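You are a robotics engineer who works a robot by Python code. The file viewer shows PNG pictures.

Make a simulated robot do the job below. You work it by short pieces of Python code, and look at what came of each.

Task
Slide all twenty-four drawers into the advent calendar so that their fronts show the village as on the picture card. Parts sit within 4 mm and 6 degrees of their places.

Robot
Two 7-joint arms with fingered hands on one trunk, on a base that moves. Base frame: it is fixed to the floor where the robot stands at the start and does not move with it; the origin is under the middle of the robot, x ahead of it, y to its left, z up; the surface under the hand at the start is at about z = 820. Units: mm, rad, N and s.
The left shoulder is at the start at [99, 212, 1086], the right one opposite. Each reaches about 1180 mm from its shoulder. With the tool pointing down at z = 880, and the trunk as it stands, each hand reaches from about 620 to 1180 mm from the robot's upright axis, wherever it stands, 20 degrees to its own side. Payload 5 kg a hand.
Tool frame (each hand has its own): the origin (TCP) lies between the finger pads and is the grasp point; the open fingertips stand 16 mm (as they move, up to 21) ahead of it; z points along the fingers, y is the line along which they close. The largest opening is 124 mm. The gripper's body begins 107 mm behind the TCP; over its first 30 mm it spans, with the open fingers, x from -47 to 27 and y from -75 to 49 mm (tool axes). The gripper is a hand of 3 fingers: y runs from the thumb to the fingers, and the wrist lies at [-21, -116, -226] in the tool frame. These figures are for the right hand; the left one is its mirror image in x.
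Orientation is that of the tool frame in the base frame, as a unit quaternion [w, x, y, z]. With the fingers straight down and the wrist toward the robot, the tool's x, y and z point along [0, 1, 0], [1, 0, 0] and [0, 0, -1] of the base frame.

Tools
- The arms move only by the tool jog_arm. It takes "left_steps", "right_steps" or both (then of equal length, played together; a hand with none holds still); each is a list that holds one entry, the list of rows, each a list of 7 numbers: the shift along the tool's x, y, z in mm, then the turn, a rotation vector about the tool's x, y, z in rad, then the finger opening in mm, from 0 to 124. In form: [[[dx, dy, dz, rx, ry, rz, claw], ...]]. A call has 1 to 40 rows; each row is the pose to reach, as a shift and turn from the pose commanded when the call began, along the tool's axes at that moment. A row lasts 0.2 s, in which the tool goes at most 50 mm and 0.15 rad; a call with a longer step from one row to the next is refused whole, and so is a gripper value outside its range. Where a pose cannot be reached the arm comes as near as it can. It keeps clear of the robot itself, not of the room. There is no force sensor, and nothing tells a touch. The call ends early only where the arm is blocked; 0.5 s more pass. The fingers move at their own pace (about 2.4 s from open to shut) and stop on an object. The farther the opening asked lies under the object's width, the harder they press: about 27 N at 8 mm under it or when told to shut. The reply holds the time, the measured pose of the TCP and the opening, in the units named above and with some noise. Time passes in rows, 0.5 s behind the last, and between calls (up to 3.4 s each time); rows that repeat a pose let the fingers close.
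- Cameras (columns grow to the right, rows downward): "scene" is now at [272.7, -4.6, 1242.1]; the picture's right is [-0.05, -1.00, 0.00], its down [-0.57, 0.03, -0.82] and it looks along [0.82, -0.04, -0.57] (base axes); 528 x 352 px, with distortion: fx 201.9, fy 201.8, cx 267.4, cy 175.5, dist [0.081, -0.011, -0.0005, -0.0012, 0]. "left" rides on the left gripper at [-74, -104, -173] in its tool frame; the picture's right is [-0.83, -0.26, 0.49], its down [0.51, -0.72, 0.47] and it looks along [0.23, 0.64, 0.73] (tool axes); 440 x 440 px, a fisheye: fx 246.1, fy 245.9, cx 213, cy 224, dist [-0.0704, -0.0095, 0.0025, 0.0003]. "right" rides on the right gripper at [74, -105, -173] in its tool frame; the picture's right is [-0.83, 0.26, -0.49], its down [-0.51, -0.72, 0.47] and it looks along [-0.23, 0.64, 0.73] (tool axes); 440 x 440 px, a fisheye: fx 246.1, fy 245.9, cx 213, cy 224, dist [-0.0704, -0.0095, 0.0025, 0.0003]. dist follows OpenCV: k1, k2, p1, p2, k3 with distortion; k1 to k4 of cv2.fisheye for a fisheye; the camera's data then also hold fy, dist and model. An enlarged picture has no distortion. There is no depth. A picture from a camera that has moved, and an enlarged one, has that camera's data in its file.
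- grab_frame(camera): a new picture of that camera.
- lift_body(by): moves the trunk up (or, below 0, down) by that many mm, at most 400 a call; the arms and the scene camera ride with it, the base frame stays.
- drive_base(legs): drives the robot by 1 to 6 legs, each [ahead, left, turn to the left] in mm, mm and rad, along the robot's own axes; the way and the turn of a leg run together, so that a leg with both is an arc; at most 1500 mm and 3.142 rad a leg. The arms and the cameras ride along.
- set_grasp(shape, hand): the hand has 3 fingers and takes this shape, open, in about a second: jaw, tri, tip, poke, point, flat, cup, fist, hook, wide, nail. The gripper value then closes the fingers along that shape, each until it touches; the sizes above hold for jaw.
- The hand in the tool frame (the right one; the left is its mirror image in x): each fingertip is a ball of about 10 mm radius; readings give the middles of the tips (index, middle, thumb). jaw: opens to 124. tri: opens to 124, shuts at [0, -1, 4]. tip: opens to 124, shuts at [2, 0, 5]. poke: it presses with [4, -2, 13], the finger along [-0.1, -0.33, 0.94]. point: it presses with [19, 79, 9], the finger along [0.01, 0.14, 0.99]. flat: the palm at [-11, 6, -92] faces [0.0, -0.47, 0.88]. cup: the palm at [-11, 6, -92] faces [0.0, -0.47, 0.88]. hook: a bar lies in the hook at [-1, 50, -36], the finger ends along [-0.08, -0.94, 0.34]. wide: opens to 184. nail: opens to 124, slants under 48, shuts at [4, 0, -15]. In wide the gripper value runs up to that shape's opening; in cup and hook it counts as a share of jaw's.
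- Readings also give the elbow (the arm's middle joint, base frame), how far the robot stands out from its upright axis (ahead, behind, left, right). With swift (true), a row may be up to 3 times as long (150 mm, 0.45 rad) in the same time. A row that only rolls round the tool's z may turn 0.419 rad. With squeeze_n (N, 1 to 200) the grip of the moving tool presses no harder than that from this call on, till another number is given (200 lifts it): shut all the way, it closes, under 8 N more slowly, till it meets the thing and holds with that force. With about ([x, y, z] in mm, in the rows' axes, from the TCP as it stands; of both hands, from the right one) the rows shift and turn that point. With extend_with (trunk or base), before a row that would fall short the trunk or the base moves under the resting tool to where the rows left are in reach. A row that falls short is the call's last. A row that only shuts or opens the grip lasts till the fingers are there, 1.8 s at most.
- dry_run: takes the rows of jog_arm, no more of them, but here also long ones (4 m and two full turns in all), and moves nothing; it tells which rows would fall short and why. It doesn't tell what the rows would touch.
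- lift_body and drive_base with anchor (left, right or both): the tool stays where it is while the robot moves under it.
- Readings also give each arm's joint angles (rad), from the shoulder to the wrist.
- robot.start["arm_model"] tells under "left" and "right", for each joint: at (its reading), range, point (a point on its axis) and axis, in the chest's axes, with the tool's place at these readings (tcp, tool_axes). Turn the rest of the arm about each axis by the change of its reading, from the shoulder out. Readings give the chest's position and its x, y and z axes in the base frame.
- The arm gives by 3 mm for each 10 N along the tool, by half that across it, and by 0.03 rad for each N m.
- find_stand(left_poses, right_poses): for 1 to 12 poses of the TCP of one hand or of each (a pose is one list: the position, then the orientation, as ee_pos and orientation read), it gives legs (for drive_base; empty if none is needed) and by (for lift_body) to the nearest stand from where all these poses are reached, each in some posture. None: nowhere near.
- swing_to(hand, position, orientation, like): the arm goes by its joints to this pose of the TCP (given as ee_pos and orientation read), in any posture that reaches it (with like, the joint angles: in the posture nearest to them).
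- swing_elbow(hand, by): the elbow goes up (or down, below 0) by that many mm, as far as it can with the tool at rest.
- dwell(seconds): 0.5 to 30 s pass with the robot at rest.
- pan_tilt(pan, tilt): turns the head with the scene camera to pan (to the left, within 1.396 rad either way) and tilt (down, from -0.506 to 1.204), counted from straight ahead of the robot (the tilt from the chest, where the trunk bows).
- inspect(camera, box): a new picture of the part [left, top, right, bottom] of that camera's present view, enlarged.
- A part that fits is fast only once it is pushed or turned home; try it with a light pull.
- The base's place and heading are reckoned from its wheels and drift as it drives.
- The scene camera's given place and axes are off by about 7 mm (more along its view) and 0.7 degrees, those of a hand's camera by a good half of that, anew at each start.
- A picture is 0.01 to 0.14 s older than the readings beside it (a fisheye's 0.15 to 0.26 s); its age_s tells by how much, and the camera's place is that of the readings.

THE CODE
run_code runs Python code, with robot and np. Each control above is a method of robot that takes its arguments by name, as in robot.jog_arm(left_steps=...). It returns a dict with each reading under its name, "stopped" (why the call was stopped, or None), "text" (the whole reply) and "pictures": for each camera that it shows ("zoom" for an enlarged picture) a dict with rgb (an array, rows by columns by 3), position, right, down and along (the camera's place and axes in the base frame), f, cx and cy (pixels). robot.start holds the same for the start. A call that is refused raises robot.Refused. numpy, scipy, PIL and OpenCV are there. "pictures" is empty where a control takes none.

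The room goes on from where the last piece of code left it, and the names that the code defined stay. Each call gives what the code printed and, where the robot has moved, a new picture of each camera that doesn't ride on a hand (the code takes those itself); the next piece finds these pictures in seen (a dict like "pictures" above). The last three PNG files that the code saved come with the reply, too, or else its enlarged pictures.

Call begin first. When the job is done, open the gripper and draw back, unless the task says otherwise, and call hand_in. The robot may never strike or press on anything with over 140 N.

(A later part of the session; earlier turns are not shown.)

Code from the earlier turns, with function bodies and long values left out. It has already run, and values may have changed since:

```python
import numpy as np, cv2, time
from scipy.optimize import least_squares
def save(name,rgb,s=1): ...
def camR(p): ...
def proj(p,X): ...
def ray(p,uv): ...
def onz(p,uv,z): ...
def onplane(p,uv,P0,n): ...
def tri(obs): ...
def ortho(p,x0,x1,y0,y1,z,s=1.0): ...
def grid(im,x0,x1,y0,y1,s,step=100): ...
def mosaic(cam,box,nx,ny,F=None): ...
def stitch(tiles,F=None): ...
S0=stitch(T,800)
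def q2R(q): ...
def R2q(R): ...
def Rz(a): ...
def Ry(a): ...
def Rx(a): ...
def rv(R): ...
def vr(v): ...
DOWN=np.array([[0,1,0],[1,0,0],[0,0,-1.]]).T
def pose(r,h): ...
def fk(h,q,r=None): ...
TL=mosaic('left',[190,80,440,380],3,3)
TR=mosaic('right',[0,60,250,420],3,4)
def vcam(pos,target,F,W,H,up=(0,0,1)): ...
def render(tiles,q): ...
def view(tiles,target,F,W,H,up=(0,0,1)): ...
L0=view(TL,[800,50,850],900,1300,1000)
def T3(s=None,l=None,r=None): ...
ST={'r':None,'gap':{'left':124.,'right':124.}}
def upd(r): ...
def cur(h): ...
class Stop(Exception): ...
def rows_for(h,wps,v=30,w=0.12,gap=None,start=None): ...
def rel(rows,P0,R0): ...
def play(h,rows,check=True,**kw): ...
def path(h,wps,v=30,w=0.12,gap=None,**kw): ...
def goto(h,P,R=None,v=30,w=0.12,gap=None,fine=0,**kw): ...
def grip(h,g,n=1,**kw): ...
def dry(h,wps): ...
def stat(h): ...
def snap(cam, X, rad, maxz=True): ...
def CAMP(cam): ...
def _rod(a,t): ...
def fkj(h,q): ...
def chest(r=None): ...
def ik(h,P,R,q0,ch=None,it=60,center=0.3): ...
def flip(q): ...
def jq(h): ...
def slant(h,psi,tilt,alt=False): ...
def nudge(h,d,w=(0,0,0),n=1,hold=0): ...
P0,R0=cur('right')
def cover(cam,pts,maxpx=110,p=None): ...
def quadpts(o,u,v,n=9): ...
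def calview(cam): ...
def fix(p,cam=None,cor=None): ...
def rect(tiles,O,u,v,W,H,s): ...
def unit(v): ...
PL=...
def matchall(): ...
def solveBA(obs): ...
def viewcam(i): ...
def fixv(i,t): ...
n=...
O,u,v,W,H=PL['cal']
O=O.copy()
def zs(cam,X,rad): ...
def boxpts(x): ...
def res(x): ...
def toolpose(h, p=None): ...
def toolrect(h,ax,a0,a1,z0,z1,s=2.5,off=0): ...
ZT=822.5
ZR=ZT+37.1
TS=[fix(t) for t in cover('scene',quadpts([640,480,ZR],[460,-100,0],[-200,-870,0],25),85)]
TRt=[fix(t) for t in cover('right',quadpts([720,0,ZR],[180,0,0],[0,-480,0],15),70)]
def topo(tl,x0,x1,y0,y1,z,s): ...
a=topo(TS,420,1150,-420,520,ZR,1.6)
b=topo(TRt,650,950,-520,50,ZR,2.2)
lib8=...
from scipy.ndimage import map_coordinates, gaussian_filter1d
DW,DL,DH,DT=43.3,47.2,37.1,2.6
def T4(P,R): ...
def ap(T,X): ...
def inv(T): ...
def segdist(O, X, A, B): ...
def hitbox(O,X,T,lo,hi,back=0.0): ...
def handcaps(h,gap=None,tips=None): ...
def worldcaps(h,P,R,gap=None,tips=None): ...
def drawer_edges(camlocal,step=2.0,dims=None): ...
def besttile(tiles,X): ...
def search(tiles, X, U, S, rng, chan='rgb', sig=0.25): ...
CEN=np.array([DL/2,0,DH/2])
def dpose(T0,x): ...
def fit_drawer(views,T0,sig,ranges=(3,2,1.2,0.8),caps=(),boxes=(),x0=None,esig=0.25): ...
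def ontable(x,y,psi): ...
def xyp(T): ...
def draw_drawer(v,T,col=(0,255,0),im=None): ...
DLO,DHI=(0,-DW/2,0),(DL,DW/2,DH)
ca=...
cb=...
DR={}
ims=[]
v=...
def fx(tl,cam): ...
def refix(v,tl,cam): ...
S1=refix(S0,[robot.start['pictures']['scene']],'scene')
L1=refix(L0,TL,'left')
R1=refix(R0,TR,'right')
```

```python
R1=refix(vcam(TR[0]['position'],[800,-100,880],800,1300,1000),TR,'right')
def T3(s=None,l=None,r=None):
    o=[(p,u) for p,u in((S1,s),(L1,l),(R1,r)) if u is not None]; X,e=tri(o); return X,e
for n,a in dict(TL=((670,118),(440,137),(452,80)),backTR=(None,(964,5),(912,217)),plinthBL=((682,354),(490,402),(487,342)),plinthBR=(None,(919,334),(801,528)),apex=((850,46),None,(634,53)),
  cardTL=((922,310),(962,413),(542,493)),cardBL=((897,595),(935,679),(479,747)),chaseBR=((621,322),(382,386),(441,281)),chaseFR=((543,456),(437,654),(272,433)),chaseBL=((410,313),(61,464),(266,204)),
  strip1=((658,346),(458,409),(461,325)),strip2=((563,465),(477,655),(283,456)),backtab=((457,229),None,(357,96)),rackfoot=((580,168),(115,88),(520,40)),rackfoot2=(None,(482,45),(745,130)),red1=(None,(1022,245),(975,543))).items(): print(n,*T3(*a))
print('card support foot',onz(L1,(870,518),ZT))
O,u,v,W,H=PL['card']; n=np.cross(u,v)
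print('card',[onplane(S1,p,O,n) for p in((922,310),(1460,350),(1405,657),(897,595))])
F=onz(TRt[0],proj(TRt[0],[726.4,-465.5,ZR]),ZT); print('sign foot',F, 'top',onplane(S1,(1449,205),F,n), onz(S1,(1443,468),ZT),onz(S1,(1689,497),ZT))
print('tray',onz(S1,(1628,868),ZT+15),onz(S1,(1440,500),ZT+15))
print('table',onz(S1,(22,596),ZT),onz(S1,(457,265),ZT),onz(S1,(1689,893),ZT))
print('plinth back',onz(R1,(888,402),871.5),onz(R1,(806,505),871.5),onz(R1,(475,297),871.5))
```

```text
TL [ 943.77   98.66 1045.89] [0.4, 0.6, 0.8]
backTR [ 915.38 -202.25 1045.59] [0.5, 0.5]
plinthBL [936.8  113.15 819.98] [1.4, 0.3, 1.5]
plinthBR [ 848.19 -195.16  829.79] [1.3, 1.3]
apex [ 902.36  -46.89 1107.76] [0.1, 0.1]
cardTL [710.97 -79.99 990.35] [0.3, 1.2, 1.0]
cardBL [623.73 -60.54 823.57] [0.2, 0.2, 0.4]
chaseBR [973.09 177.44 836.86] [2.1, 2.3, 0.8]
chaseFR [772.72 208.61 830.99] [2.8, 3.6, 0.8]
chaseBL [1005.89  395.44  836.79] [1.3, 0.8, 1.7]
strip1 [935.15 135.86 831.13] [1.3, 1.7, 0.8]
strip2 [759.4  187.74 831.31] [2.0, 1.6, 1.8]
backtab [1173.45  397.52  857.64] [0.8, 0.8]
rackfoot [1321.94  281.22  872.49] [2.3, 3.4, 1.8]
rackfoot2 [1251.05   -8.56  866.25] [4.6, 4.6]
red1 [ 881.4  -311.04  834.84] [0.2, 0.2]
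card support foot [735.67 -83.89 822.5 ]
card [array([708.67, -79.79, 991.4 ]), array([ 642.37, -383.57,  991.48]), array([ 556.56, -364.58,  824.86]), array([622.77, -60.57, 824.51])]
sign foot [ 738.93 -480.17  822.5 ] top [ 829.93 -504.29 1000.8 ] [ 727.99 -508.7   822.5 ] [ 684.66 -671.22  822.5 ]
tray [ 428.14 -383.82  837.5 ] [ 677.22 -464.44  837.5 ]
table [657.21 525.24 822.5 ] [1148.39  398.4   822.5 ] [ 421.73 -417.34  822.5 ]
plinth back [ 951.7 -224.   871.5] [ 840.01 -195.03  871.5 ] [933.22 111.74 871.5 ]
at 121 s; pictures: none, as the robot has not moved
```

```python
lib9 = r'''
CAL=T4([903.5,-44.2,871.5],Rz(-15.23))
CARD=[[11,17,1,20,19,9],[3,24,8,21,7,23],[13,15,5,12,18,16],[22,2,4,6,14,10]]
SLOT={n:(r,c) for r,row in enumerate(CARD) for c,n in enumerate(row)}
PY,PZ,WT=49.2,43.2,3.5
def slotT(n):
    r,c=SLOT[n]; return T4([0,(2.5-c)*PY,WT+(3-r)*PZ],np.eye(3))
def boxsd(X,T,lo,hi):
    p=ap(inv(T),X); d=np.maximum(np.array(lo)-p,p-np.array(hi)); return np.linalg.norm(np.maximum(d,0),axis=-1)+np.minimum(d.max(-1),0)
def wedgesd(X,T,w,tri2):
    p=ap(inv(T),X); q=p[...,[0,2]]; V=np.array(tri2,float); d=np.full(q.shape[:-1],1e9); ins=np.ones(q.shape[:-1],bool)
    for i in range(3):
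        a,b=V[i],V[(i+1)%3]; e=b-a; t=np.clip(((q-a)@e)/(e@e),0,1); d=np.minimum(d,np.linalg.norm(q-a-t[...,None]*e,axis=-1)); ins&=(e[0]*(q[...,1]-a[1])-e[1]*(q[...,0]-a[0]))<=0
    d=np.where(ins,-d,d); dy=np.maximum(p[...,1],-w-p[...,1])
    return np.hypot(np.maximum(d,0),np.maximum(dy,0))+np.minimum(np.maximum(d,dy),0)
CARDT=T4([622.8,-60,ZT],Rz(-12.3)); SIGNT=T4([737,-478,ZT],Rz(-14.5))
DONE={}
def obstacles(skip=()):
    B=lambda T,lo,hi:(lambda X:boxsd(X,T,lo,hi))
    o={'table':lambda X:X[...,2]-ZT,'cal':B(CAL,(0,-149.4,0),(58,149.4,183)),'gable':B(CAL,(0,-100,0),(5,100,215)),'gable2':B(CAL,(0,-50,0),(5,50,237)),'plinth':B(CAL,(-13,-160,-50),(105,160,0)),
     'card':lambda X:wedgesd(X,CARDT,312,[(-1,0),(89,171),(118,0)]),'sign':lambda X:wedgesd(X,SIGNT,330,[(-3,0),(96,183),(125,0)]),
     'tray':B(T4([428,-384,ZT],Rz(-17.8)),(-10,-350,0),(275,0,18)),'letters':B(T4([428,-384,ZT],Rz(-17.8)),(0,-350,0),(265,-18,45)),
     'chase':B(T4([768,205,ZT],Rz(-8.4)),(-3,-3,0),(212,224,18)),'strip':B(T4([757,188,ZT],Rz(-16.4)),(0,-8,0),(188,8,13)),
     'strip2':B(T4([760,-238,ZT],Rz(-14)),(-10,-190,0),(12,0,14)),'red1':B(T4([881,-311,ZT],Rz(-14)),(-11,-24,0),(11,24,14)),'red2':B(T4([858,-395,ZT],Rz(-14)),(-11,-24,0),(11,24,14)),
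     'back':B(T4([1170,405,0],Rz(-15.2)),(0,-1500,0),(800,0,860)),'rack':B(T4([1322,300,ZT],Rz(-15.2)),(-15,-350,0),(300,10,450))}
    for k,T in DR.items():
        o['d'+k]=B(T,DLO,DHI); o['k'+k]=B(T,(-16,-5.5,6),(0,5.5,17))
    for n in DONE: o['knob%d'%n]=B(CAL@slotT(n),(-17,-5.5,6),(0,5.5,17))
    return {k:f for k,f in o.items() if k not in skip}
def spheres(caps):
    C=[];Rr=[]
    for a,b,r in caps:
        n=int(np.linalg.norm(b-a)/(r*0.6))+1
        for t in(np.linspace(0,1,n+1) if n>1 or np.linalg.norm(b-a)>1 else [0]): C.append(a+(b-a)*t); Rr.append(r)
    return np.array(C),np.array(Rr)
def clear(h,P,R,gap,elbow=None,skip=(),held=None,obs=None,top=1):
    caps=worldcaps(h,np.array(P,float),R,gap)
    if elbow is not None:
        w=P+R@np.array([-21*(1 if h=='right' else -1),-116,-226.]); caps.append((w+unit(elbow-w)*110,elbow,78))
    if held is not None:
        T=T4(P,R)@held
        for x in(0,DL/2,DL):
            for y in(-DW/2,0,DW/2):
                for z in(0,DH): c=ap(T,[x,y,z]); caps.append((c,c,0.01))
        c=ap(T,[-11,0,11.5]); caps.append((c,c,6))
    C,Rr=spheres(caps); out=[]
    for k,f in (obs or obstacles(skip)).items():
        d=f(C)-Rr; out.append((round(float(d.min()),1),k))
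    out.sort(); return out[0] if top==1 else out[:top]
GA,GH=9.0,23.0
def grasp_pose(h,T,tilt,alt=False,a=None,hg=None):
    R=T[:3,:3]@slant(h,0,tilt,alt); s=1 if h=='right' else -1
    return ap(T,[GA if a is None else a,0,GH if hg is None else hg])-R@np.array([0.7*s,-0.7,4.4]),R
QH={'left':np.array([2.16,0.93,-1.17,1.97,1.6,-1.2,0.0]),'right':np.array([2.2,0.9,-1.2,2.1,1.4,-1.2,0.0])}
def ikb(h,P,R):
    best=None
    for d in(0,-1.6,1.6):
        q0=QH[h].copy(); q0[6]+=d; r=ik(h,P,R,q0,it=45)
        if best is None or (r[1]<2,r[2])>(best[1]<2,best[2]): best=r
        if r[1]<2 and r[2]>0.25: break
    return best
def options(k,tilts=(30,15),alts=(False,True),gap=55,a=None):
    out=[]; ob=obstacles(('d'+k,'k'+k,'table'))
    for h in('left','right'):
        for alt in alts:
            for tilt in tilts:
                P,R=grasp_pose(h,DR[k],tilt,alt,a); q,e,mg,pts=ikb(h,P,R)
                if e>2: continue
                out.append((h,alt,tilt,round(mg,2),clear(h,P,R,gap,pts[3],obs=ob)))
    return out
'''
open('lib9.py','w').write(lib9); exec(lib9)
t=time.time()
NUM=dict(B=17,E=3,F=16,G=23,I=9,J=15,M=8,P=4,Q=18,S=11,T=19,V=14,W=1,X=5)
for k in DR:
    print(k,NUM.get(k),xyp(DR[k]).round(),[(h[0]+('*' if alt else ''),m,c) for h,alt,t_,m,c in options(k,(30,))])
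print(time.time()-t)
for n in SLOT:
    s=''
    for h in('left','right'):
        cs=[]
        for x in(-DL-12,-DL+26):
            P,R=grasp_pose(h,CAL@slotT(n)@T4([x,0,1.3],np.eye(3)),30); q,e,mg,pts=ikb(h,P,R); cs.append(clear(h,P,R,43,pts[3],obs=obstacles(('cal',))))
        s+=f' {h} {mg:.2f} {min(cs)} cal {clear(h,P,R,43,obs={"cal":obstacles()["cal"]})[0]}'
    print(n,SLOT[n],s)
```

```text
A None [693. 475. -46.] [('l', 0.36, (35.0, 'dB')), ('l*', 0.39, (34.1, 'dB'))]
B 17 [671. 374.  -6.] [('l', 0.57, (3.8, 'kC')), ('l*', 0.2, (5.1, 'kC')), ('r', 0.39, (5.3, 'kC'))]
C None [667. 306. -78.] [('l', 0.26, (13.4, 'dB')), ('l*', 0.31, (7.9, 'dB')), ('r', 0.16, (12.2, 'dB'))]
D None [619. 192. -99.] [('l', 0.24, (15.1, 'kF')), ('l*', 0.23, (15.1, 'kF')), ('r', 0.25, (15.8, 'kF')), ('r*', 0.08, (15.9, 'kF'))]
E 3 [579.  46.  74.] [('l', 0.14, (16.9, 'dG')), ('l*', 0.2, (-2.2, 'card')), ('r', 0.6, (2.6, 'card')), ('r*', 0.07, (13.2, 'dG'))]
F 16 [680. 145. -24.] [('l', 0.51, (-9.3, 'dG')), ('l*', 0.14, (-9.1, 'dG')), ('r', 0.47, (-9.8, 'dG')), ('r*', 0.15, (-9.7, 'dG'))]
G 23 [647.  80. -17.] [('l', 0.37, (-1.1, 'dF')), ('l*', 0.05, (-6.2, 'dF')), ('r', 0.31, (-2.4, 'dF')), ('r*', 0.21, (-2.9, 'dF'))]
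H None [688. -19. 151.] [('l', 0.17, (-30.0, 'card')), ('l*', 0.34, (-11.9, 'card')), ('r', 0.15, (-14.4, 'card')), ('r*', 0.78, (-50.7, 'card'))]
I 9 [733. -44. -14.] [('l', 0.61, (-25.6, 'card')), ('r', 0.44, (-27.3, 'card')), ('r*', 0.19, (-23.7, 'card'))]
J 15 [757.  40.  -6.] [('l', 0.6, (5.0, 'dI')), ('r', 0.58, (4.6, 'dI')), ('r*', 0.08, (6.4, 'dK'))]
K None [810. 128. -95.] [('l', 0.1, (18.9, 'dF')), ('l*', 0.68, (19.7, 'dF')), ('r', 0.33, (18.9, 'dF'))]
L None [866.  57. -96.] [('l', 0.01, (-30.1, 'cal')), ('l*', 0.84, (-10.4, 'plinth')), ('r', 0.36, (-9.9, 'plinth'))]
M 8 [1061.  292.   75.] [('l', 0.92, (14.0, 'chase')), ('r*', 0.05, (11.0, 'dN'))]
N None [1057.  220.  142.] []
O None [1037.  152. -166.] []
P 4 [542. -75. -12.] [('l', 0.15, (42.6, 'dQ')), ('l*', 0.27, (42.2, 'dQ')), ('r*', 0.23, (43.0, 'dQ'))]
Q 18 [ 502. -196.   -7.] [('l', 0.21, (-12.6, 'dR')), ('l*', 0.13, (-11.5, 'dR'))]
R None [ 497. -291.   63.] [('l', 0.15, (22.3, 'dS')), ('r', 0.38, (20.4, 'dS'))]
S 11 [ 458. -344.  -16.] [('l', 0.42, (0.4, 'tray'))]
T 19 [823. -78. -92.] [('l', 0.19, (-62.6, 'cal')), ('l*', 0.75, (-9.7, 'dI')), ('r', 0.37, (-11.0, 'dI'))]
U None [ 792. -196.  123.] [('l', 0.13, (-1.9, 'plinth')), ('r', 0.05, (-47.7, 'cal')), ('r*', 0.89, (-25.6, 'card'))]
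V 14 [ 805. -274.  -82.] [('l', 0.25, (-62.6, 'cal')), ('l*', 0.58, (-19.9, 'card')), ('r', 0.51, (-15.4, 'card')), ('r*', 0.05, (-84.3, 'cal'))]
W 1 [ 778. -368.  -26.] [('l', 0.4, (-24.3, 'card')), ('l*', 0.06, (-22.8, 'card')), ('r', 0.62, (-9.6, 'dV'))]
X 5 [ 767. -439.  -16.] [('l', 0.26, (-22.4, 'card')), ('r', 0.75, (-12.1, 'dW')), ('r*', 0.11, (-20.9, 'card'))]
4.8703227043151855
11 (0, 0)  left 0.75 (2.6, 'gable') cal 2.3 right 0.77 (1.3, 'gable') cal 1.3
17 (0, 1)  left 0.78 (2.4, 'gable') cal 1.3 right 0.80 (1.3, 'gable') cal 1.3
1 (0, 2)  left 0.81 (1.3, 'gable') cal 1.3 right 0.81 (1.3, 'gable') cal 1.3
20 (0, 3)  left 0.83 (1.3, 'gable') cal 1.3 right 0.83 (1.3, 'gable') cal 1.3
19 (0, 4)  left 0.77 (1.3, 'gable') cal 1.3 right 0.83 (2.4, 'gable') cal 1.3
9 (0, 5)  left 0.71 (1.3, 'gable') cal 1.3 right 0.80 (2.6, 'gable') cal 2.3
3 (1, 0)  left 0.79 (2.6, 'gable') cal 2.3 right 0.78 (1.3, 'gable') cal 1.3
24 (1, 1)  left 0.83 (2.4, 'gable') cal 1.3 right 0.85 (1.3, 'gable') cal 1.3
8 (1, 2)  left 0.86 (1.3, 'gable') cal 1.3 right 0.86 (1.3, 'gable') cal 1.3
21 (1, 3)  left 0.85 (1.3, 'gable') cal 1.3 right 0.86 (1.3, 'gable') cal 1.3
7 (1, 4)  left 0.79 (1.3, 'gable') cal 1.3 right 0.81 (2.4, 'gable') cal 1.3
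23 (1, 5)  left 0.72 (1.3, 'gable') cal 1.3 right 0.77 (2.6, 'gable') cal 2.3
13 (2, 0)  left 0.84 (2.6, 'gable') cal 2.3 right 0.79 (1.3, 'gable') cal 1.3
15 (2, 1)  left 0.88 (2.4, 'gable') cal 1.3 right 0.89 (1.3, 'gable') cal 1.3
5 (2, 2)  left 0.91 (1.3, 'gable') cal 1.3 right 0.90 (1.3, 'gable') cal 1.3
12 (2, 3)  left 0.86 (1.3, 'gable') cal 1.3 right 0.84 (1.3, 'gable') cal 1.3
18 (2, 4)  left 0.80 (1.3, 'gable') cal 1.3 right 0.80 (2.4, 'gable') cal 1.3
16 (2, 5)  left 0.73 (1.3, 'gable') cal 1.3 right 0.76 (2.6, 'gable') cal 2.3
22 (3, 0)  left 0.88 (2.6, 'gable') cal 2.3 right 0.80 (1.3, 'gable') cal 1.3
2 (3, 1)  left 0.92 (2.4, 'gable') cal 1.3 right 0.89 (1.3, 'gable') cal 1.3
4 (3, 2)  left 0.92 (1.3, 'gable') cal 1.3 right 0.90 (1.3, 'gable') cal 1.3
6 (3, 3)  left 0.86 (1.3, 'gable') cal 1.3 right 0.84 (1.3, 'gable') cal 1.3
14 (3, 4)  left 0.80 (1.3, 'gable') cal 1.3 right 0.79 (2.4, 'gable') cal 1.3
10 (3, 5)  left 0.74 (1.3, 'gable') cal 1.3 right 0.75 (2.6, 'gable') cal 2.3
at 121 s; pictures: none, as the robot has not moved
```

```python
lib10 = r'''
HELD={'left':None,'right':None}
def checkrows(h,rows,skip=(),ob=None):
    q=jq(h); ob=ob or obstacles(skip); cl=[]; mm=9
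    for P,R,g in rows:
        q,e,mg,pts=ik(h,P,R,q,it=16,center=0.1)
        if e>2: return None,0
        mm=min(mm,mg); cl.append(clear(h,P,R,g if HELD[h] is None else 43,pts[3],obs=ob,held=HELD[h]))
    return cl,mm
def otherarm(h):
    o='left' if h=='right' else 'right'; P,R=cur(o); caps=worldcaps(o,P,R,45); w=P+R@np.array([-21*(1 if o=='right' else -1),-116,-226.]); e=np.array(ST['r'][o+'_elbow']); caps.append((w+unit(e-w)*110,e,78))
    C,Rr=spheres(caps); return lambda X:(np.linalg.norm(X[:,None]-C[None],axis=-1)-Rr).min(1)-15
def plan(h,P,R,skip=(),need=15,gap=None,v=35):
    P=np.array(P,float); P0,R0=cur(h); ob=obstacles(skip); ob['other']=otherarm(h); g=ST['gap'][h] if gap is None else gap
    gg=g if HELD[h] is None else 43
    c0=clear(h,P0,R0,gg,obs=ob,held=HELD[h])[0]; c1=clear(h,P,R,gg,obs=ob,held=HELD[h])[0]; best=None
    Rn=Rz(60 if h=='right' else -60)@DOWN
    cands=[[(P,R)]]
    for z in(930,980,1040,1090,1150,1210):
        a=P0.copy(); b=P.copy(); a[2]=max(z,a[2]); b[2]=max(z,b[2])
        cands.append([(a,R0),(b,R),(P,R)])
        m=(a+b)/2; m[0]=min(m[0],740); cands.append([(a,R0),(m,R0@vr(rv(R0.T@R)/2)),(b,R),(P,R)])
        if np.linalg.norm(rv(R0.T@R))>1.6: cands.append([(a,R0),(m,Rn),(b,R),(P,R)])
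    for wps in cands:
        rows=rows_for(h,wps,v,0.13,g); cl,mm=checkrows(h,rows,ob=ob)
        if cl is None: continue
        sl=min(c[0]-min(need,c0-1+0.25*np.linalg.norm(r[0]-P0),c1-3+0.25*np.linalg.norm(r[0]-P)) for c,r in zip(cl,rows))
        if best is None or sl>best[0]: best=(sl,wps,min(cl),mm)
        if sl>=0:
            d=dry(h,wps).split('\n')[0]
            if d.startswith('every'): return wps,min(cl),mm
            print('dry:',d[:200]); best=None
    print('NO PLAN',best and (best[0],best[2],best[3]),c0,c1); raise Stop()
def travel(h,P,R,skip=(),need=15,gap=None,v=35):
    wps,c,mm=plan(h,P,R,skip,need,gap,v); path(h,wps,v=v,w=0.13,gap=gap); return c
def settle(h,P,R,tol=0.5,n=6,wt=np.ones(3)):
    for i in range(n):
        Pm,Rm=cur(h); e=P-Pm; w=rv(R@Rm.T)
        if np.abs(e*wt).max()<tol and np.linalg.norm(w)<0.011: break
        nudge(h,e*(1 if np.linalg.norm(e)>2.5 else 0.75),w*(1 if np.linalg.norm(w)>0.008 else 0),n=max(1,int(np.linalg.norm(e)/5)),hold=1)
    return cur(h)[0]-P
def nudge(h,d,w=(0,0,0),n=1,hold=0,gap=None):
    P,R=cur(h); d=np.array(d,float); w=np.array(w,float)
    if gap is not None: ST['gap'][h]=gap
    rows=[(P+d*i/n,vr(w*i/n)@R,ST['gap'][h]) for i in range(1,n+1)]; rows+=rows[-1:]*hold
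    r=upd(robot.jog_arm(**{h+'_steps':[rel(rows,P,R)]}))
    if r['stopped']: print('STOPPED',r['stopped']); raise Stop()
    return r
def tips(h): return ST['r'][h+'_fingertips']
def mycaps(h): P,R=cur(h); return worldcaps(h,P,R,tips=tips(h))
def shot(cam,pts,maxpx=120): return [fix(t) for t in cover(cam,pts,maxpx)]
def dpts(T,m=6): return ap(T,[[x,y,z] for x in(-14,DL/2,DL+m) for y in(-DW/2-m,0,DW/2+m) for z in(-m,DH/2,DH+m)])
def dview(tl,T,size=400,mm=100,draw=True,c=None):
    c=ap(T,CEN) if c is None else c; v=view(tl,c,np.linalg.norm(c-tl[0]['position'])*size/mm,size,size)
    if draw: draw_drawer(v,T)
    return v
def look_table(h,k,sig=(4,4,1.5,0.3,0.3,4),ranges=(4,2.5,1.5,0.8)):
    robot.dwell(seconds=0.5); tl=shot(h,dpts(DR[k]))
    T,i=fit_drawer([tl],DR[k],sig,ranges,caps=mycaps(h),boxes=[(DR[j],DLO,DHI) for j in DR if j!=k])
    print('look',k,i['x'],i['n'],round(i['good'],2)); return T,i,tl
'''
open('lib10.py','w').write(lib10); exec(lib10)
src=open('lib8.py').read().replace('13.5])','11.5])').replace('13.5],','11.5],').replace('13.5]]','11.5]]'); open('lib8.py','w').write(src); exec(src)
for tilt in(30,35,40,45,50):
  for n,h in((12,'right'),(10,'right'),(10,'left'),(14,'right'),(6,'right'),(16,'right')):
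    DONE.update({m:1 for m in SLOT if m!=n}); s=''
    for x,g in((-DL-12,43),(-DL+20,50),(-DL+25,50)):
        P,R=grasp_pose(h,CAL@slotT(n)@T4([x,0,1.3],np.eye(3)),tilt); q,e,mg,pts=ikb(h,P,R); s+=str(clear(h,P,R,g,pts[3],obs=obstacles(('cal','gable','gable2'))))
    DONE.clear(); print(tilt,n,h,s)
print(options('J',(35,40,45),(False,)))
```

```text
30 12 right (25.4, 'knob18')(1.0, 'knob5')(-2.5, 'knob7')
30 10 right (23.6, 'card')(1.0, 'knob14')(-1.1, 'knob16')
30 10 left (25.4, 'knob14')(1.4, 'knob14')(-2.5, 'knob18')
30 14 right (19.6, 'card')(1.0, 'knob6')(-2.5, 'knob16')
30 6 right (16.0, 'card')(1.0, 'knob4')(-2.5, 'knob18')
30 16 right (26.3, 'knob18')(1.0, 'knob18')(-1.1, 'knob23')
35 12 right (25.5, 'knob18')(1.0, 'knob5')(-0.6, 'knob7')
35 10 right (21.7, 'card')(1.0, 'knob14')(-2.3, 'card')
35 10 left (25.5, 'knob14')(1.4, 'knob14')(-0.6, 'knob18')
35 14 right (17.8, 'card')(-0.4, 'card')(-4.1, 'card')
35 6 right (14.5, 'card')(-2.3, 'card')(-5.7, 'card')
35 16 right (26.2, 'knob18')(1.0, 'knob18')(0.6, 'knob23')
40 12 right (25.6, 'knob18')(0.9, 'knob5')(0.8, 'knob5')
40 10 right (13.3, 'card')(0.9, 'knob14')(-2.5, 'card')
40 10 left (17.4, 'card')(1.5, 'knob14')(1.0, 'knob18')
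40 14 right (15.2, 'card')(-0.3, 'card')(-4.7, 'card')
40 6 right (12.0, 'card')(-2.5, 'card')(-6.9, 'card')
40 16 right (26.2, 'knob18')(0.9, 'knob18')(0.8, 'knob18')
45 12 right (25.6, 'knob18')(0.9, 'knob5')(0.8, 'knob5')
45 10 right (-0.0, 'card')(-4.7, 'card')(-8.1, 'card')
45 10 left (5.4, 'card')(1.5, 'knob14')(1.4, 'knob14')
45 14 right (1.9, 'card')(-6.7, 'card')(-8.4, 'card')
45 6 right (4.3, 'card')(-8.1, 'card')(-10.1, 'card')
45 16 right (22.5, 'card')(0.9, 'knob18')(0.8, 'knob18')
50 12 right (23.4, 'card')(0.9, 'knob5')(0.8, 'knob5')
50 10 right (-13.2, 'card')(-10.3, 'card')(-11.8, 'card')
50 10 left (-4.9, 'card')(1.5, 'knob14')(1.5, 'knob14')
50 14 right (-11.0, 'card')(-12.5, 'card')(-14.0, 'card')
50 6 right (-7.7, 'card')(-11.8, 'card')(-13.2, 'card')
50 16 right (13.6, 'card')(0.9, 'knob18')(0.8, 'knob18')
[('left', False, 35, 0.55, (4.5, 'dI')), ('left', False, 40, 0.51, (3.8, 'dI')), ('left', False, 45, 0.47, (3.2, 'dI')), ('right', False, 35, 0.54, (4.4, 'dI')), ('right', False, 40, 0.5, (3.7, 'dI')), ('right', False, 45, 0.46, (3.1, 'dI'))]
at 121 s; pictures: none, as the robot has not moved
```

```python
GH=26.0; TILT=38
upd(robot.pan_tilt(pan=0.0,tilt=0.6))
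h,k='right','J'
P,R=grasp_pose(h,DR[k],TILT)
print(travel(h,P+[0,0,45],R,gap=56)); stat(h)
T,i,tl=look_table(h,k); 
sc=shot('scene',dpts(DR[k],40))
save('a.png',np.hstack([dview(tl,T,600)['rgb'],dview(sc,T,600,150)['rgb']]))
for kind in range(4):
    m=(i['E'][:,10]==kind)&(i['wt']>0.2); print(kind,m.sum(),np.median(i['e'][m]),np.std(i['e'][m]))
```

```text
(22.8, 'card')
right [760.1  36.4 897.5] gap 55.7 [[-0.3, 37.9, 4.6], [-13.4, -3.8, -57.6], [0.2, -38.5, 3.6]] q [ 2.18  0.69 -1.59  2.02  0.99 -0.83 -0.14] elb [487.7, -487.7, 1097.0]
Traceback (most recent call last):
  File "code30", line 7, in <module>
    T,i,tl=look_table(h,k);
           ~~~~~~~~~~^^^^^
ValueError: not enough values to unpack (expected 4, got 0)
at 128 s; pictures: scene, 383_zoom.png
```

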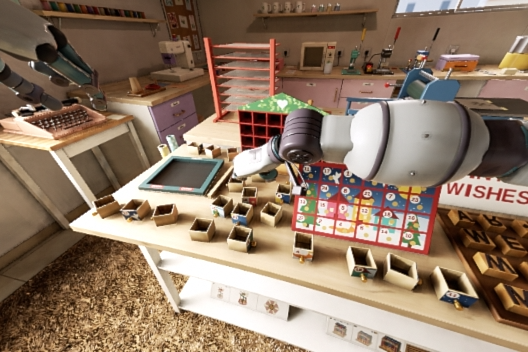

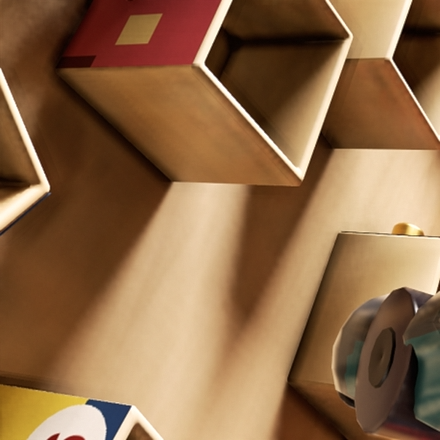

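```python
def mycaps(h): P,R=cur(h); return worldcaps(h,P,R,tips=tips(h))[:-4]
p=CAMP(h); uv=proj(p,dpts(DR[k])); print(uv.min(0),uv.max(0))
tl=shot(h,dpts(DR[k])); 
for t in tl: uv2=proj(t,dpts(DR[k])); print(t['f'],t['cx'],t['cy'],t['rgb'].shape,uv2.min(0),uv2.max(0))
im=p['rgb'].copy()
for a in uv: cv2.circle(im,(int(a[0]),int(a[1])),1,(0,255,0),-1)
save('a.png',im,2)
```

```text
[126.24 235.97] [211.92 317.8 ]
1009.8 426.6 -26.7 (440, 440, 3) [51.79 12.69] [428.1 372.8]
at 128 s; pictures: a.png
```

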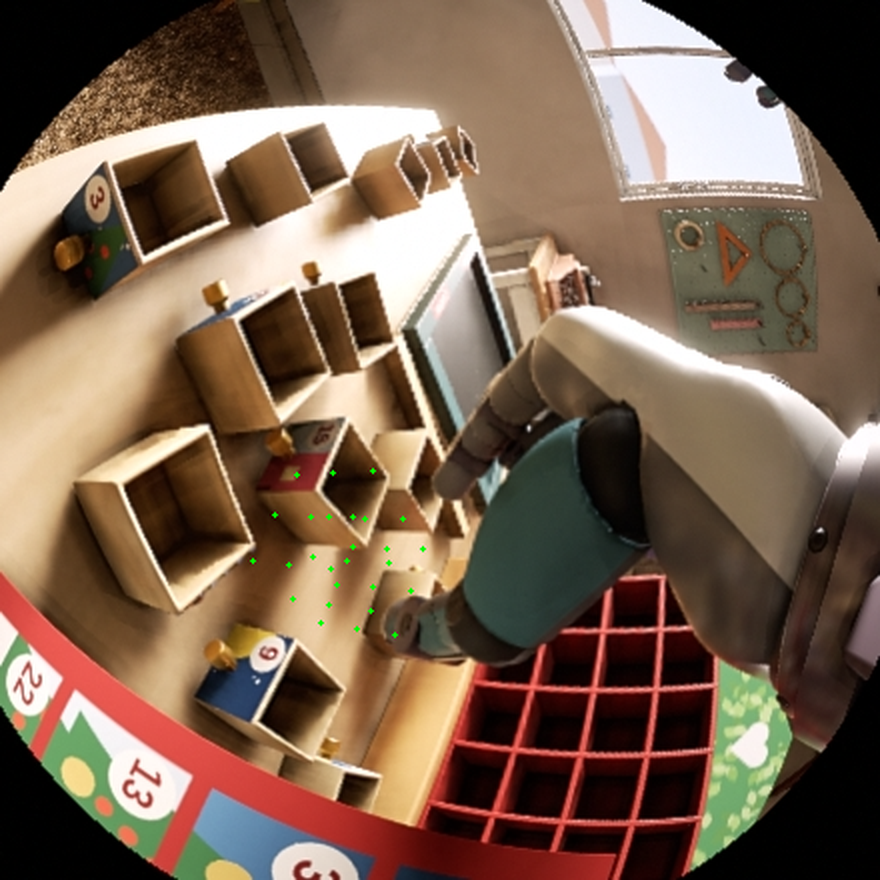

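```python
def overlay(p,s=2):
    im=cv2.resize(p['rgb'],None,fx=s,fy=s,interpolation=cv2.INTER_CUBIC)
    def ln(a,b,col):
        X=np.linspace(a,b,6); c=(X-p['position'])@camR(p)
        if (c[:,2]<5).any(): return
        cv2.polylines(im,[((proj(p,X)+0.5)*s-0.5).round().astype(np.int32)],False,col,1)
    for k,T in DR.items():
        c=ap(T,[[0,DW/2,DH],[DL,DW/2,DH],[DL,-DW/2,DH],[0,-DW/2,DH]])
        for j in range(4): ln(c[j],c[(j+1)%4],(0,255,0))
    for c in range(7): ln(ap(CAL,[0,(3-c)*PY,0]),ap(CAL,[0,(3-c)*PY,176]),(0,255,255))
    for r in range(5): ln(ap(CAL,[0,149,1.75+r*PZ]),ap(CAL,[0,-149,1.75+r*PZ]),(0,255,255))
    return im
p=fix(CAMP('right'),'right'); save('a.png',overlay(p)); print(p['position'],p['along'])
p=fix(CAMP('scene'),'scene'); save('b.png',overlay(p,2.5)); print(ST['r']['text']); print(h,k,xyp(DR['J']))
```

```text
[587.02 -55.26 989.29] [ 0.69  0.58 -0.43]
time: 127.4
left_ee_pos: [638.9, 328.3, 1148.3]
left_orientation: [-0.023, 0.962, 0.083, 0.259]
left_finger_gap: 45.8
left_shape: tip
left_fingertips: [[-0.6, 30.8, 5.1], [12.8, -4.4, -56.5], [-0.1, -32.8, 3.0]]
left_joint angles: [2.286, 1.346, -1.077, 2.04, 1.908, -1.269, -0.794]
left_elbow: [232.0, 670.2, 1129.4]
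right_ee_pos: [760.1, 36.4, 897.5]
right_orientation: [0.324, 0.044, 0.945, -0.015]
right_finger_gap: 55.7
right_shape: tip
right_fingertips: [[-0.3, 37.9, 4.6], [-13.4, -3.8, -57.6], [0.2, -38.5, 3.6]]
right_joint angles: [2.183, 0.686, -1.588, 2.016, 0.988, -0.826, -0.143]
right_elbow: [487.7, -487.7, 1097.0]
right joints allow a turn about the tool's z of: [2.967, -3.491]
trunk travel left (down, up): [-287.0, 276.0]
robot x, y, heading: [-1.2, -4.0, -0.001]
stands out: [784.0, 295.0, 757.0, 562.0]
chest position: [79.7, -0.4, 1111.4]
chest axes: [[0.8144, 0.0, -0.5804], [0.0, 1.0, 0.0], [0.5804, 0.0, 0.8144]]
head pan, tilt: [0.0, 0.6]
right J [756.63  40.31  -5.7 ]
at 128 s; pictures: a.png, b.png
```

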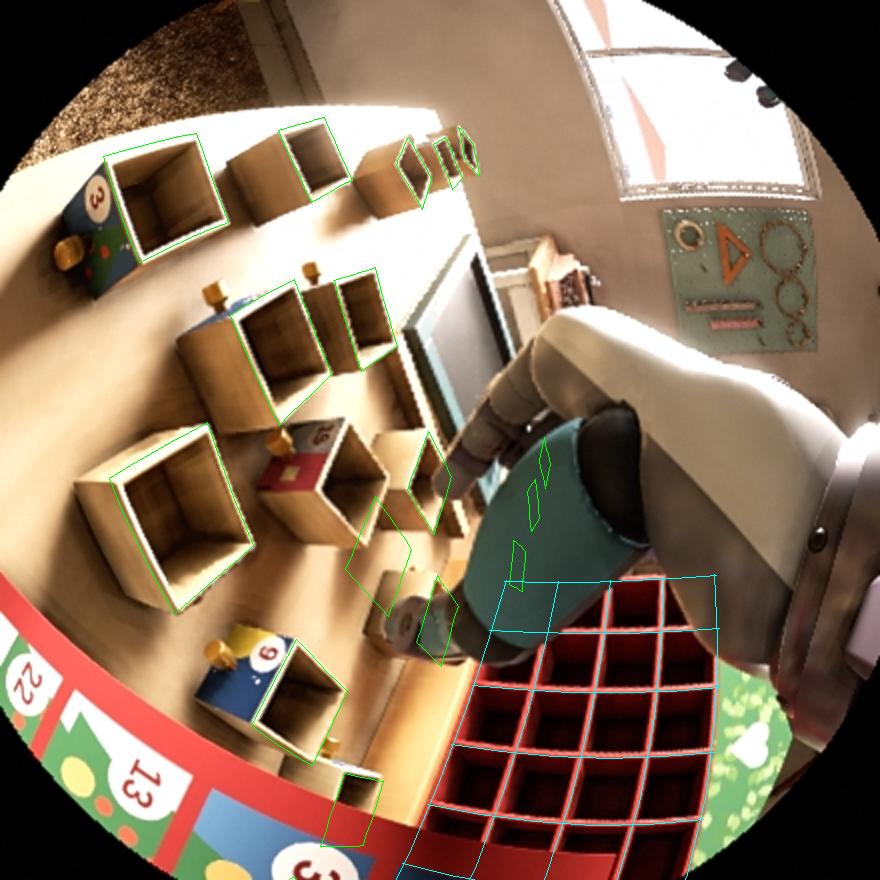

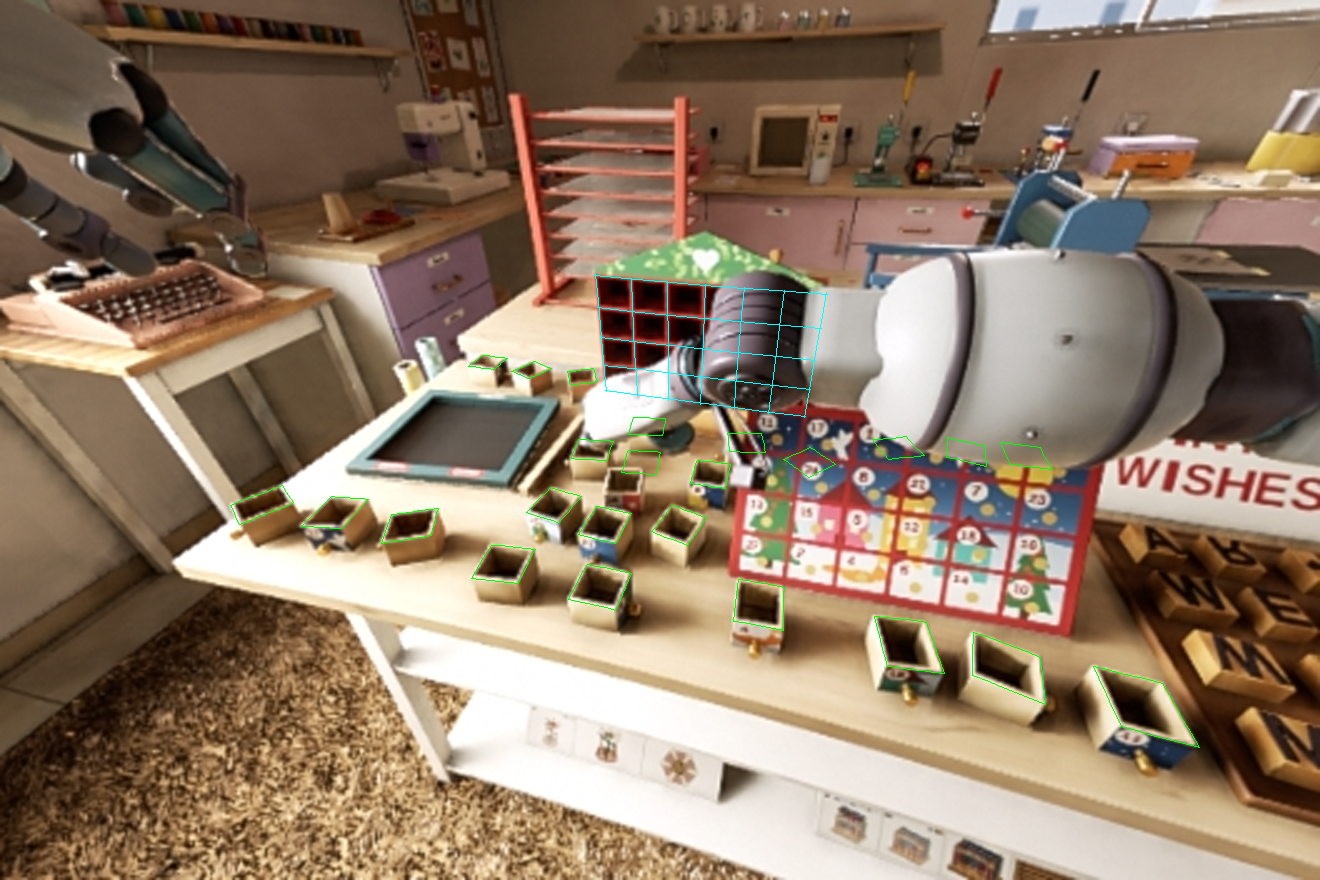

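```python
def from_corners(p,c):
    w=onz(p,np.array(c,float),ZR)[:,:2]; d=w[2:].mean(0)-w[:2].mean(0); f=w.mean(0)-unit(d)*DL/2; return ontable(f[0],f[1],np.degrees(np.arctan2(d[1],d[0])))
p=fix(CAMP('right'),'right'); old=DR['J']
DR['J']=from_corners(p,np.array([(344,418),(318,488),(388,477),(366,545)])/2-0.25); print(xyp(DR['J']))
T,i,tl=look_table(h,k); print(xyp(old),xyp(T)); DR['J']=T
save('a.png',dview(tl,T,600)['rgb'])
for kind in range(4):
    m=(i['E'][:,10]==kind)&(i['wt']>0.2); print(kind,m.sum(),np.median(i['e'][m]),np.std(i['e'][m]))
print(options('J',(30,38),(False,)))
```

```text
[717.28  57.92  -1.29]
look J [ 2.12 -0.39 -0.54  0.05 -0.2  -0.53] 226 0.85
[756.63  40.31  -5.7 ] [719.46  57.72  -1.82]
0 54 0.05106739341888204 0.05729863438459292
1 58 0.09920809711510022 0.06915948408532603
2 26 0.02636164946414073 0.24670273655801186
3 54 -0.01773506807340057 0.14741889013819026
[('left', False, 30, 0.47, (-7.3, 'dF')), ('left', False, 38, 0.4, (-9.8, 'dF')), ('right', False, 30, 0.51, (-6.6, 'dF')), ('right', False, 38, 0.44, (-8.7, 'dF'))]
at 128 s; pictures: scene, a.png
```

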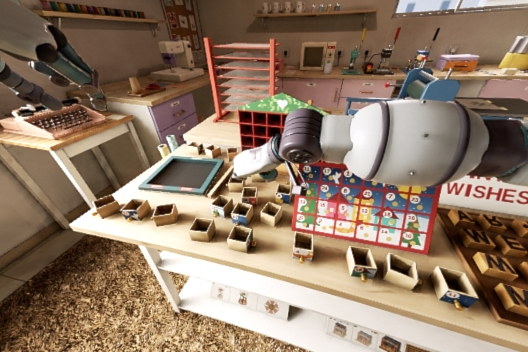

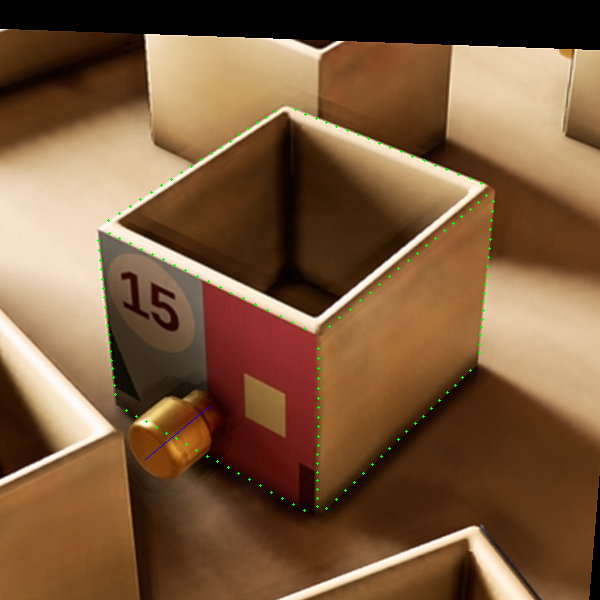

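```python
DR['J']=ontable(*xyp(DR['J']))
h,k='right','K'; print(options(k,(38,),(False,)))
P,R=grasp_pose(h,DR[k],TILT)
print(travel(h,P+[0,0,50],R,gap=56,v=25,need=25)); stat(h)
T,i,tl=look_table(h,k); 
save('a.png',dview(tl,T,500)['rgb']); p=fix(CAMP('right'),'right'); save('b.png',overlay(p,1.6))
```

```text
[('left', False, 38, 0.08, (19.0, 'dF')), ('right', False, 38, 0.28, (18.8, 'dF'))]
(0.5, 'other')
right [809.4 122.5 901.2] gap 55.7 [[-0.3, 37.9, 4.6], [-13.4, -3.8, -57.6], [0.2, -38.5, 3.6]] q [ 2.23 -0.02 -1.63  1.33  0.83 -1.96  1.07] elb [576.6, -162.4, 1113.9]
look K [-0.07 -0.59 -1.32  0.17  0.12  1.21] 226 0.89
at 132 s; pictures: scene, a.png, b.png
```

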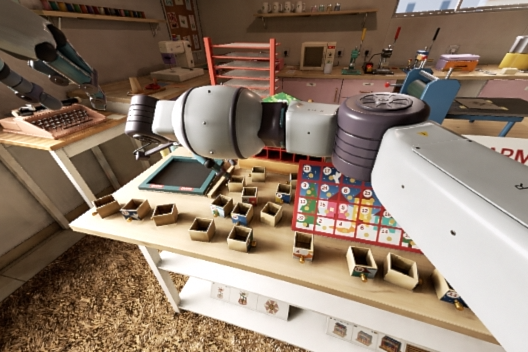

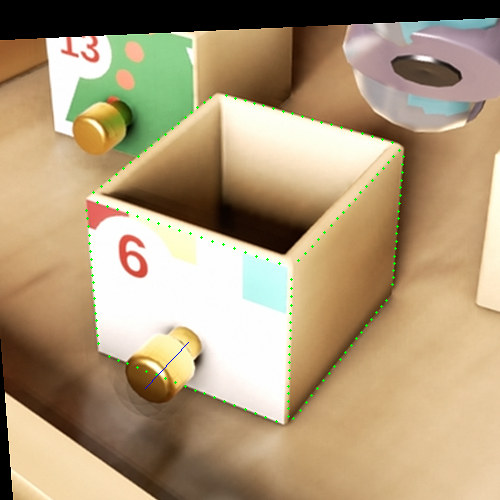

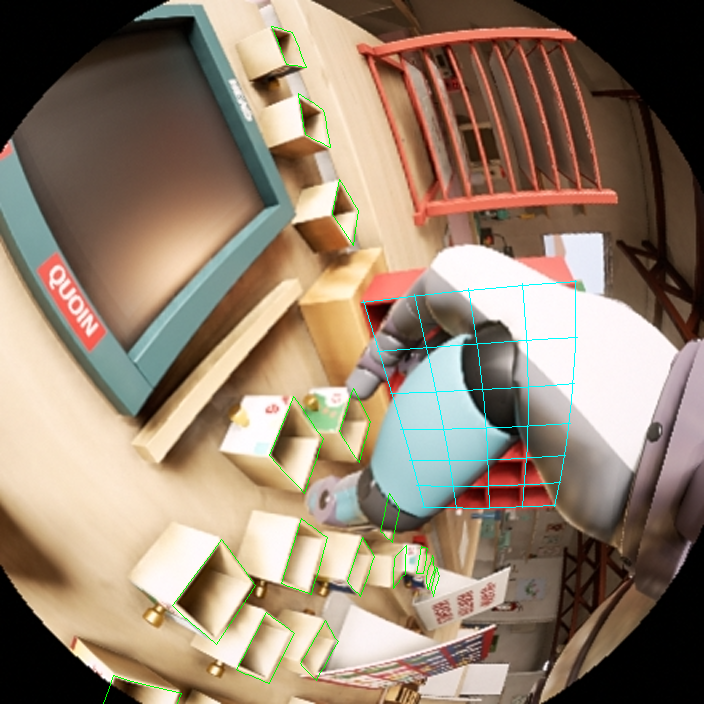

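```python
NUM.update(K=6,L=13)
PARK={'left':(np.array([600,520,1130.]),slant('left',10,30)),'right':(np.array([600,-520,1150.]),slant('right',-25,30))}
goto('left',*PARK['left'],v=30); stat('left')
def slotclear(h,n,tilt,ins=22,alt=False):
    out=[]
    for x,g in((-DL-25,43),(-DL-5,43),(-DL+ins,50)):
        P,R=grasp_pose(h,CAL@slotT(n)@T4([x,0,1.3],np.eye(3)),tilt,alt); q,e,mg,pts=ikb(h,P,R)
        out.append(clear(h,P,R,g,pts[3],obs=obstacles(('cal','gable','gable2'))) if e<2 else (-99,'ik'))
    return out,clear(h,P,R,g,obs={'cal':obstacles()['cal']})[0]
for tilt in(20,24,27,30,33): print(tilt,slotclear('right',6,tilt),slotclear('left',6,tilt))
```

```text
left [ 599.9  521.9 1130.5] gap 45.8 [[-0.6, 30.8, 5.1], [12.8, -4.4, -56.5], [-0.1, -32.8, 3.0]] q [ 2.17  1.61 -1.02  1.85  2.12 -1.36 -1.24] elb [107.8, 694.4, 1116.1]
20 ([(20.8, 'card'), (16.4, 'card'), (12.2, 'card')], 5.1) ([(32.0, 'dT'), (32.1, 'dT'), (20.3, 'plinth')], 5.1)
24 ([(21.4, 'card'), (16.8, 'card'), (11.1, 'card')], 5.2) ([(32.0, 'dT'), (32.0, 'dT'), (20.3, 'plinth')], 5.2)
27 ([(21.5, 'card'), (16.4, 'card'), (10.5, 'card')], 5.3) ([(31.9, 'dT'), (32.0, 'dT'), (20.3, 'plinth')], 5.3)
30 ([(21.7, 'card'), (15.8, 'card'), (8.5, 'card')], 5.3) ([(31.9, 'dT'), (32.0, 'dT'), (20.2, 'plinth')], 5.3)
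33 ([(21.1, 'card'), (15.3, 'card'), (1.7, 'card')], 5.3) ([(31.9, 'dT'), (32.0, 'dT'), (20.2, 'plinth')], 5.3)
at 134 s; pictures: scene
```

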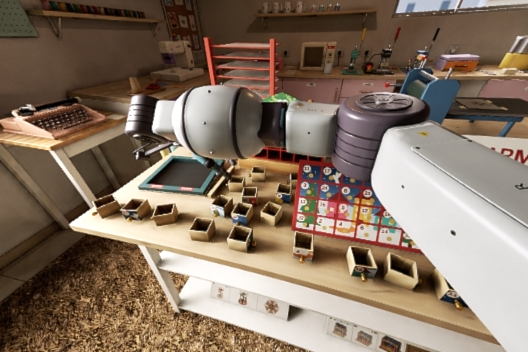

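```python
r=upd(robot.lift_body(by=130)); print(r['stopped'],r['chest position'],r['chest axes'],r['trunk travel left (down, up)']); stat('left'); stat('right')
for tilt in(24,27,30,33): print(tilt,slotclear('right',6,tilt))
for k2 in DR: print(k2,NUM.get(k2),xyp(DR[k2]).round(),[(h_[0]+('*' if alt else ''),m,c) for h_,alt,t_,m,c in options(k2,(32,),gap=53)])
```

```text
None [58.7, 0.1, 1228.6] [[0.8772, -0.0002, -0.4801], [0.0, 1.0, -0.0002], [0.4801, 0.0002, 0.8772]] [-417.0, 146.0]
left [ 600.5  519.4 1259.4] gap 45.8 [[-0.6, 30.8, 5.1], [12.8, -4.4, -56.5], [-0.1, -32.8, 3.0]] q [ 1.79  1.55 -0.74  1.8   2.08 -1.38 -1.22] elb [115.6, 690.2, 1237.5]
right [ 811.6  121.1 1029.9] gap 55.7 [[-0.3, 37.9, 4.6], [-13.4, -3.8, -57.6], [0.2, -38.5, 3.6]] q [ 1.99 -0.04 -1.46  1.26  0.61 -2.01  0.92] elb [552.2, -162.6, 1188.4]
24 ([(32.9, 'dT'), (27.6, 'card'), (20.3, 'plinth')], 5.2)
27 ([(32.9, 'dT'), (23.3, 'card'), (16.6, 'card')], 5.3)
30 ([(32.9, 'dT'), (20.7, 'card'), (8.5, 'card')], 5.3)
33 ([(28.4, 'card'), (19.9, 'card'), (1.7, 'card')], 5.3)
A None [693. 475. -46.] [('l', 0.45, (35.7, 'dB')), ('l*', 0.5, (35.3, 'dB'))]
B 17 [671. 374.  -6.] [('l', 0.66, (6.6, 'kC')), ('l*', 0.26, (7.4, 'kC')), ('r', 0.39, (7.9, 'kC'))]
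C None [667. 306. -78.] [('l', 0.3, (14.1, 'dB')), ('l*', 0.43, (8.9, 'dB')), ('r', 0.17, (13.3, 'dB'))]
D None [619. 192. -99.] [('l', 0.27, (16.7, 'kF')), ('l*', 0.37, (16.6, 'kF')), ('r', 0.21, (17.2, 'kF')), ('r*', 0.08, (17.3, 'kF'))]
E 3 [579.  46.  74.] [('l', 0.26, (17.5, 'dG')), ('l*', 0.24, (-3.1, 'card')), ('r', 0.7, (9.1, 'card')), ('r*', 0.19, (13.8, 'dG'))]
F 16 [680. 145. -24.] [('l', 0.61, (-8.4, 'dG')), ('l*', 0.17, (-6.4, 'dG')), ('r', 0.56, (-7.4, 'dG')), ('r*', 0.17, (-8.9, 'dG'))]
G 23 [647.  80. -17.] [('l', 0.46, (0.3, 'dF')), ('l*', 0.17, (-5.5, 'dF')), ('r', 0.41, (-1.9, 'dF')), ('r*', 0.25, (-1.1, 'dF'))]
H None [688. -19. 151.] [('l', 0.2, (-27.6, 'card')), ('l*', 0.35, (-12.2, 'card')), ('r', 0.18, (-14.2, 'card')), ('r*', 0.93, (-33.7, 'card'))]
I 9 [733. -44. -14.] [('l', 0.71, (-24.9, 'card')), ('l*', 0.07, (-26.9, 'card')), ('r', 0.54, (-26.8, 'card')), ('r*', 0.26, (-24.6, 'card'))]
J 15 [719.  58.  -2.] [('l', 0.57, (-7.2, 'dF')), ('l*', 0.16, (-1.0, 'dF')), ('r', 0.6, (-6.5, 'dF')), ('r*', 0.19, (-4.7, 'dF'))]
K 6 [810. 128. -95.] [('l', 0.08, (20.3, 'dF')), ('l*', 0.81, (21.0, 'dF')), ('r', 0.34, (20.2, 'dF'))]
L 13 [866.  57. -96.] [('l*', 0.98, (-9.5, 'plinth')), ('r', 0.39, (-9.0, 'plinth'))]
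M 8 [1061.  292.   75.] [('l', 0.84, (16.5, 'back'))]
N None [1057.  220.  142.] []
O None [1037.  152. -166.] []
P 4 [542. -75. -12.] [('l', 0.25, (44.0, 'dQ')), ('l*', 0.3, (43.3, 'dQ')), ('r', 0.08, (43.4, 'dQ')), ('r*', 0.28, (44.0, 'dQ'))]
Q 18 [ 502. -196.   -7.] [('l', 0.3, (-12.1, 'dR')), ('l*', 0.09, (-8.8, 'dR')), ('r', 0.03, (-9.2, 'dR')), ('r*', 0.09, (-11.7, 'dR'))]
R None [ 497. -291.   63.] [('l', 0.15, (22.6, 'dS')), ('r', 0.49, (20.4, 'dS'))]
S 11 [ 458. -344.  -16.] [('l', 0.49, (2.8, 'tray')), ('r', 0.05, (3.3, 'tray'))]
T 19 [823. -78. -92.] [('l', 0.18, (-63.1, 'cal')), ('l*', 0.88, (-6.9, 'dI')), ('r', 0.4, (-8.4, 'dI'))]
U None [ 792. -196.  123.] [('l', 0.07, (-0.6, 'plinth')), ('r', 0.06, (-41.8, 'cal')), ('r*', 0.98, (-13.9, 'card'))]
V 14 [ 805. -274.  -82.] [('l*', 0.56, (-20.6, 'card')), ('r', 0.6, (-16.6, 'card')), ('r*', 0.1, (-83.3, 'cal'))]
W 1 [ 778. -368.  -26.] [('l', 0.38, (-28.8, 'card')), ('l*', 0.04, (-27.1, 'card')), ('r', 0.71, (-8.0, 'dV')), ('r*', 0.04, (-16.2, 'card'))]
X 5 [ 767. -439.  -16.] [('l', 0.24, (-19.9, 'card')), ('r', 0.84, (-11.2, 'dW')), ('r*', 0.15, (-24.4, 'card'))]
at 136 s; pictures: scene
```

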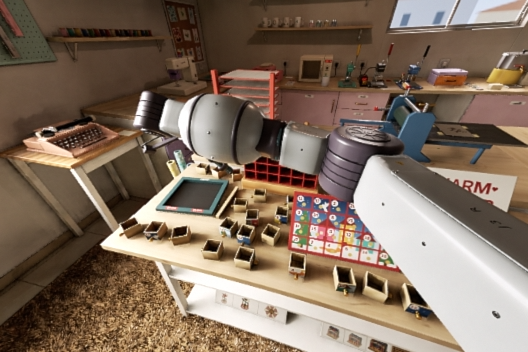

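```python
def nowclear(h,skip=(),top=3):
    P,R=cur(h); return clear(h,P,R,ST['r'][h+'_finger_gap'],np.array(ST['r'][h+'_elbow']),skip=skip,held=HELD[h],top=top)
h,k='right','K'; tilt=26
P,R=grasp_pose(h,DR[k],tilt)
print(travel(h,P+[0,0,45],R,gap=56,v=25,need=25)); settle(h,P+[0,0,45],R,tol=1); stat(h)
T,i,tl=look_table(h,k)
P,R=grasp_pose(h,T,tilt)
goto(h,P,R,v=10); print(settle(h,P,R)); stat(h); print(nowclear(h))
robot.dwell(seconds=0.5); tl=shot(h,dpts(T,25),140)
T2,i=fit_drawer([tl],T,[2,2,2,0.3,0.3,2],(2,1.2,0.8),caps=mycaps(h)); print(i['x'],i['n'],i['good'])
Pm,Rm=cur(h); print('tips in drawer',ap(inv(T2),np.array(tips(h))@Rm.T+Pm))
v=dview(tl,T2,700,130)
for t_ in np.array(tips(h))[[0,2]]:
    c=Pm+Rm@t_; uv=proj(v,c); cv2.circle(v['rgb'],tuple(map(int,uv)),int(10*v['f']/np.linalg.norm(c-v['position'])),(255,0,0),1)
save('a.png',v['rgb'])
```

```text
(27.0, 'dK')
right [810.4 119.3 897.1] gap 55.7 [[-0.3, 37.9, 4.6], [-13.4, -3.8, -57.6], [0.2, -38.5, 3.6]] q [ 1.89  0.06 -1.57  1.35  0.66 -1.77  1.16] elb [545.8, -205.4, 1135.5]
look K [-0.31  0.12 -1.05  0.09 -0.    1.19] 191 0.91
[-0.5   0.53 -0.71]
right [809.4 121.  851. ] gap 55.7 [[-0.3, 37.9, 4.6], [-13.4, -3.8, -57.6], [0.2, -38.5, 3.6]] q [ 1.84  0.06 -1.6   1.33  0.62 -1.72  1.18] elb [543.6, -201.3, 1110.0]
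[(5.4, 'dK'), (13.3, 'table'), (18.7, 'dF')]
[-0.01 -0.11 -0.21  0.22 -0.03  0.26] 104 0.8942307692307693
tips in drawer [[  9.59  38.24  25.39]
 [ -6.13  -2.8   87.42]
 [  8.56 -38.14  26.84]]
at 144 s; pictures: scene, a.png
```

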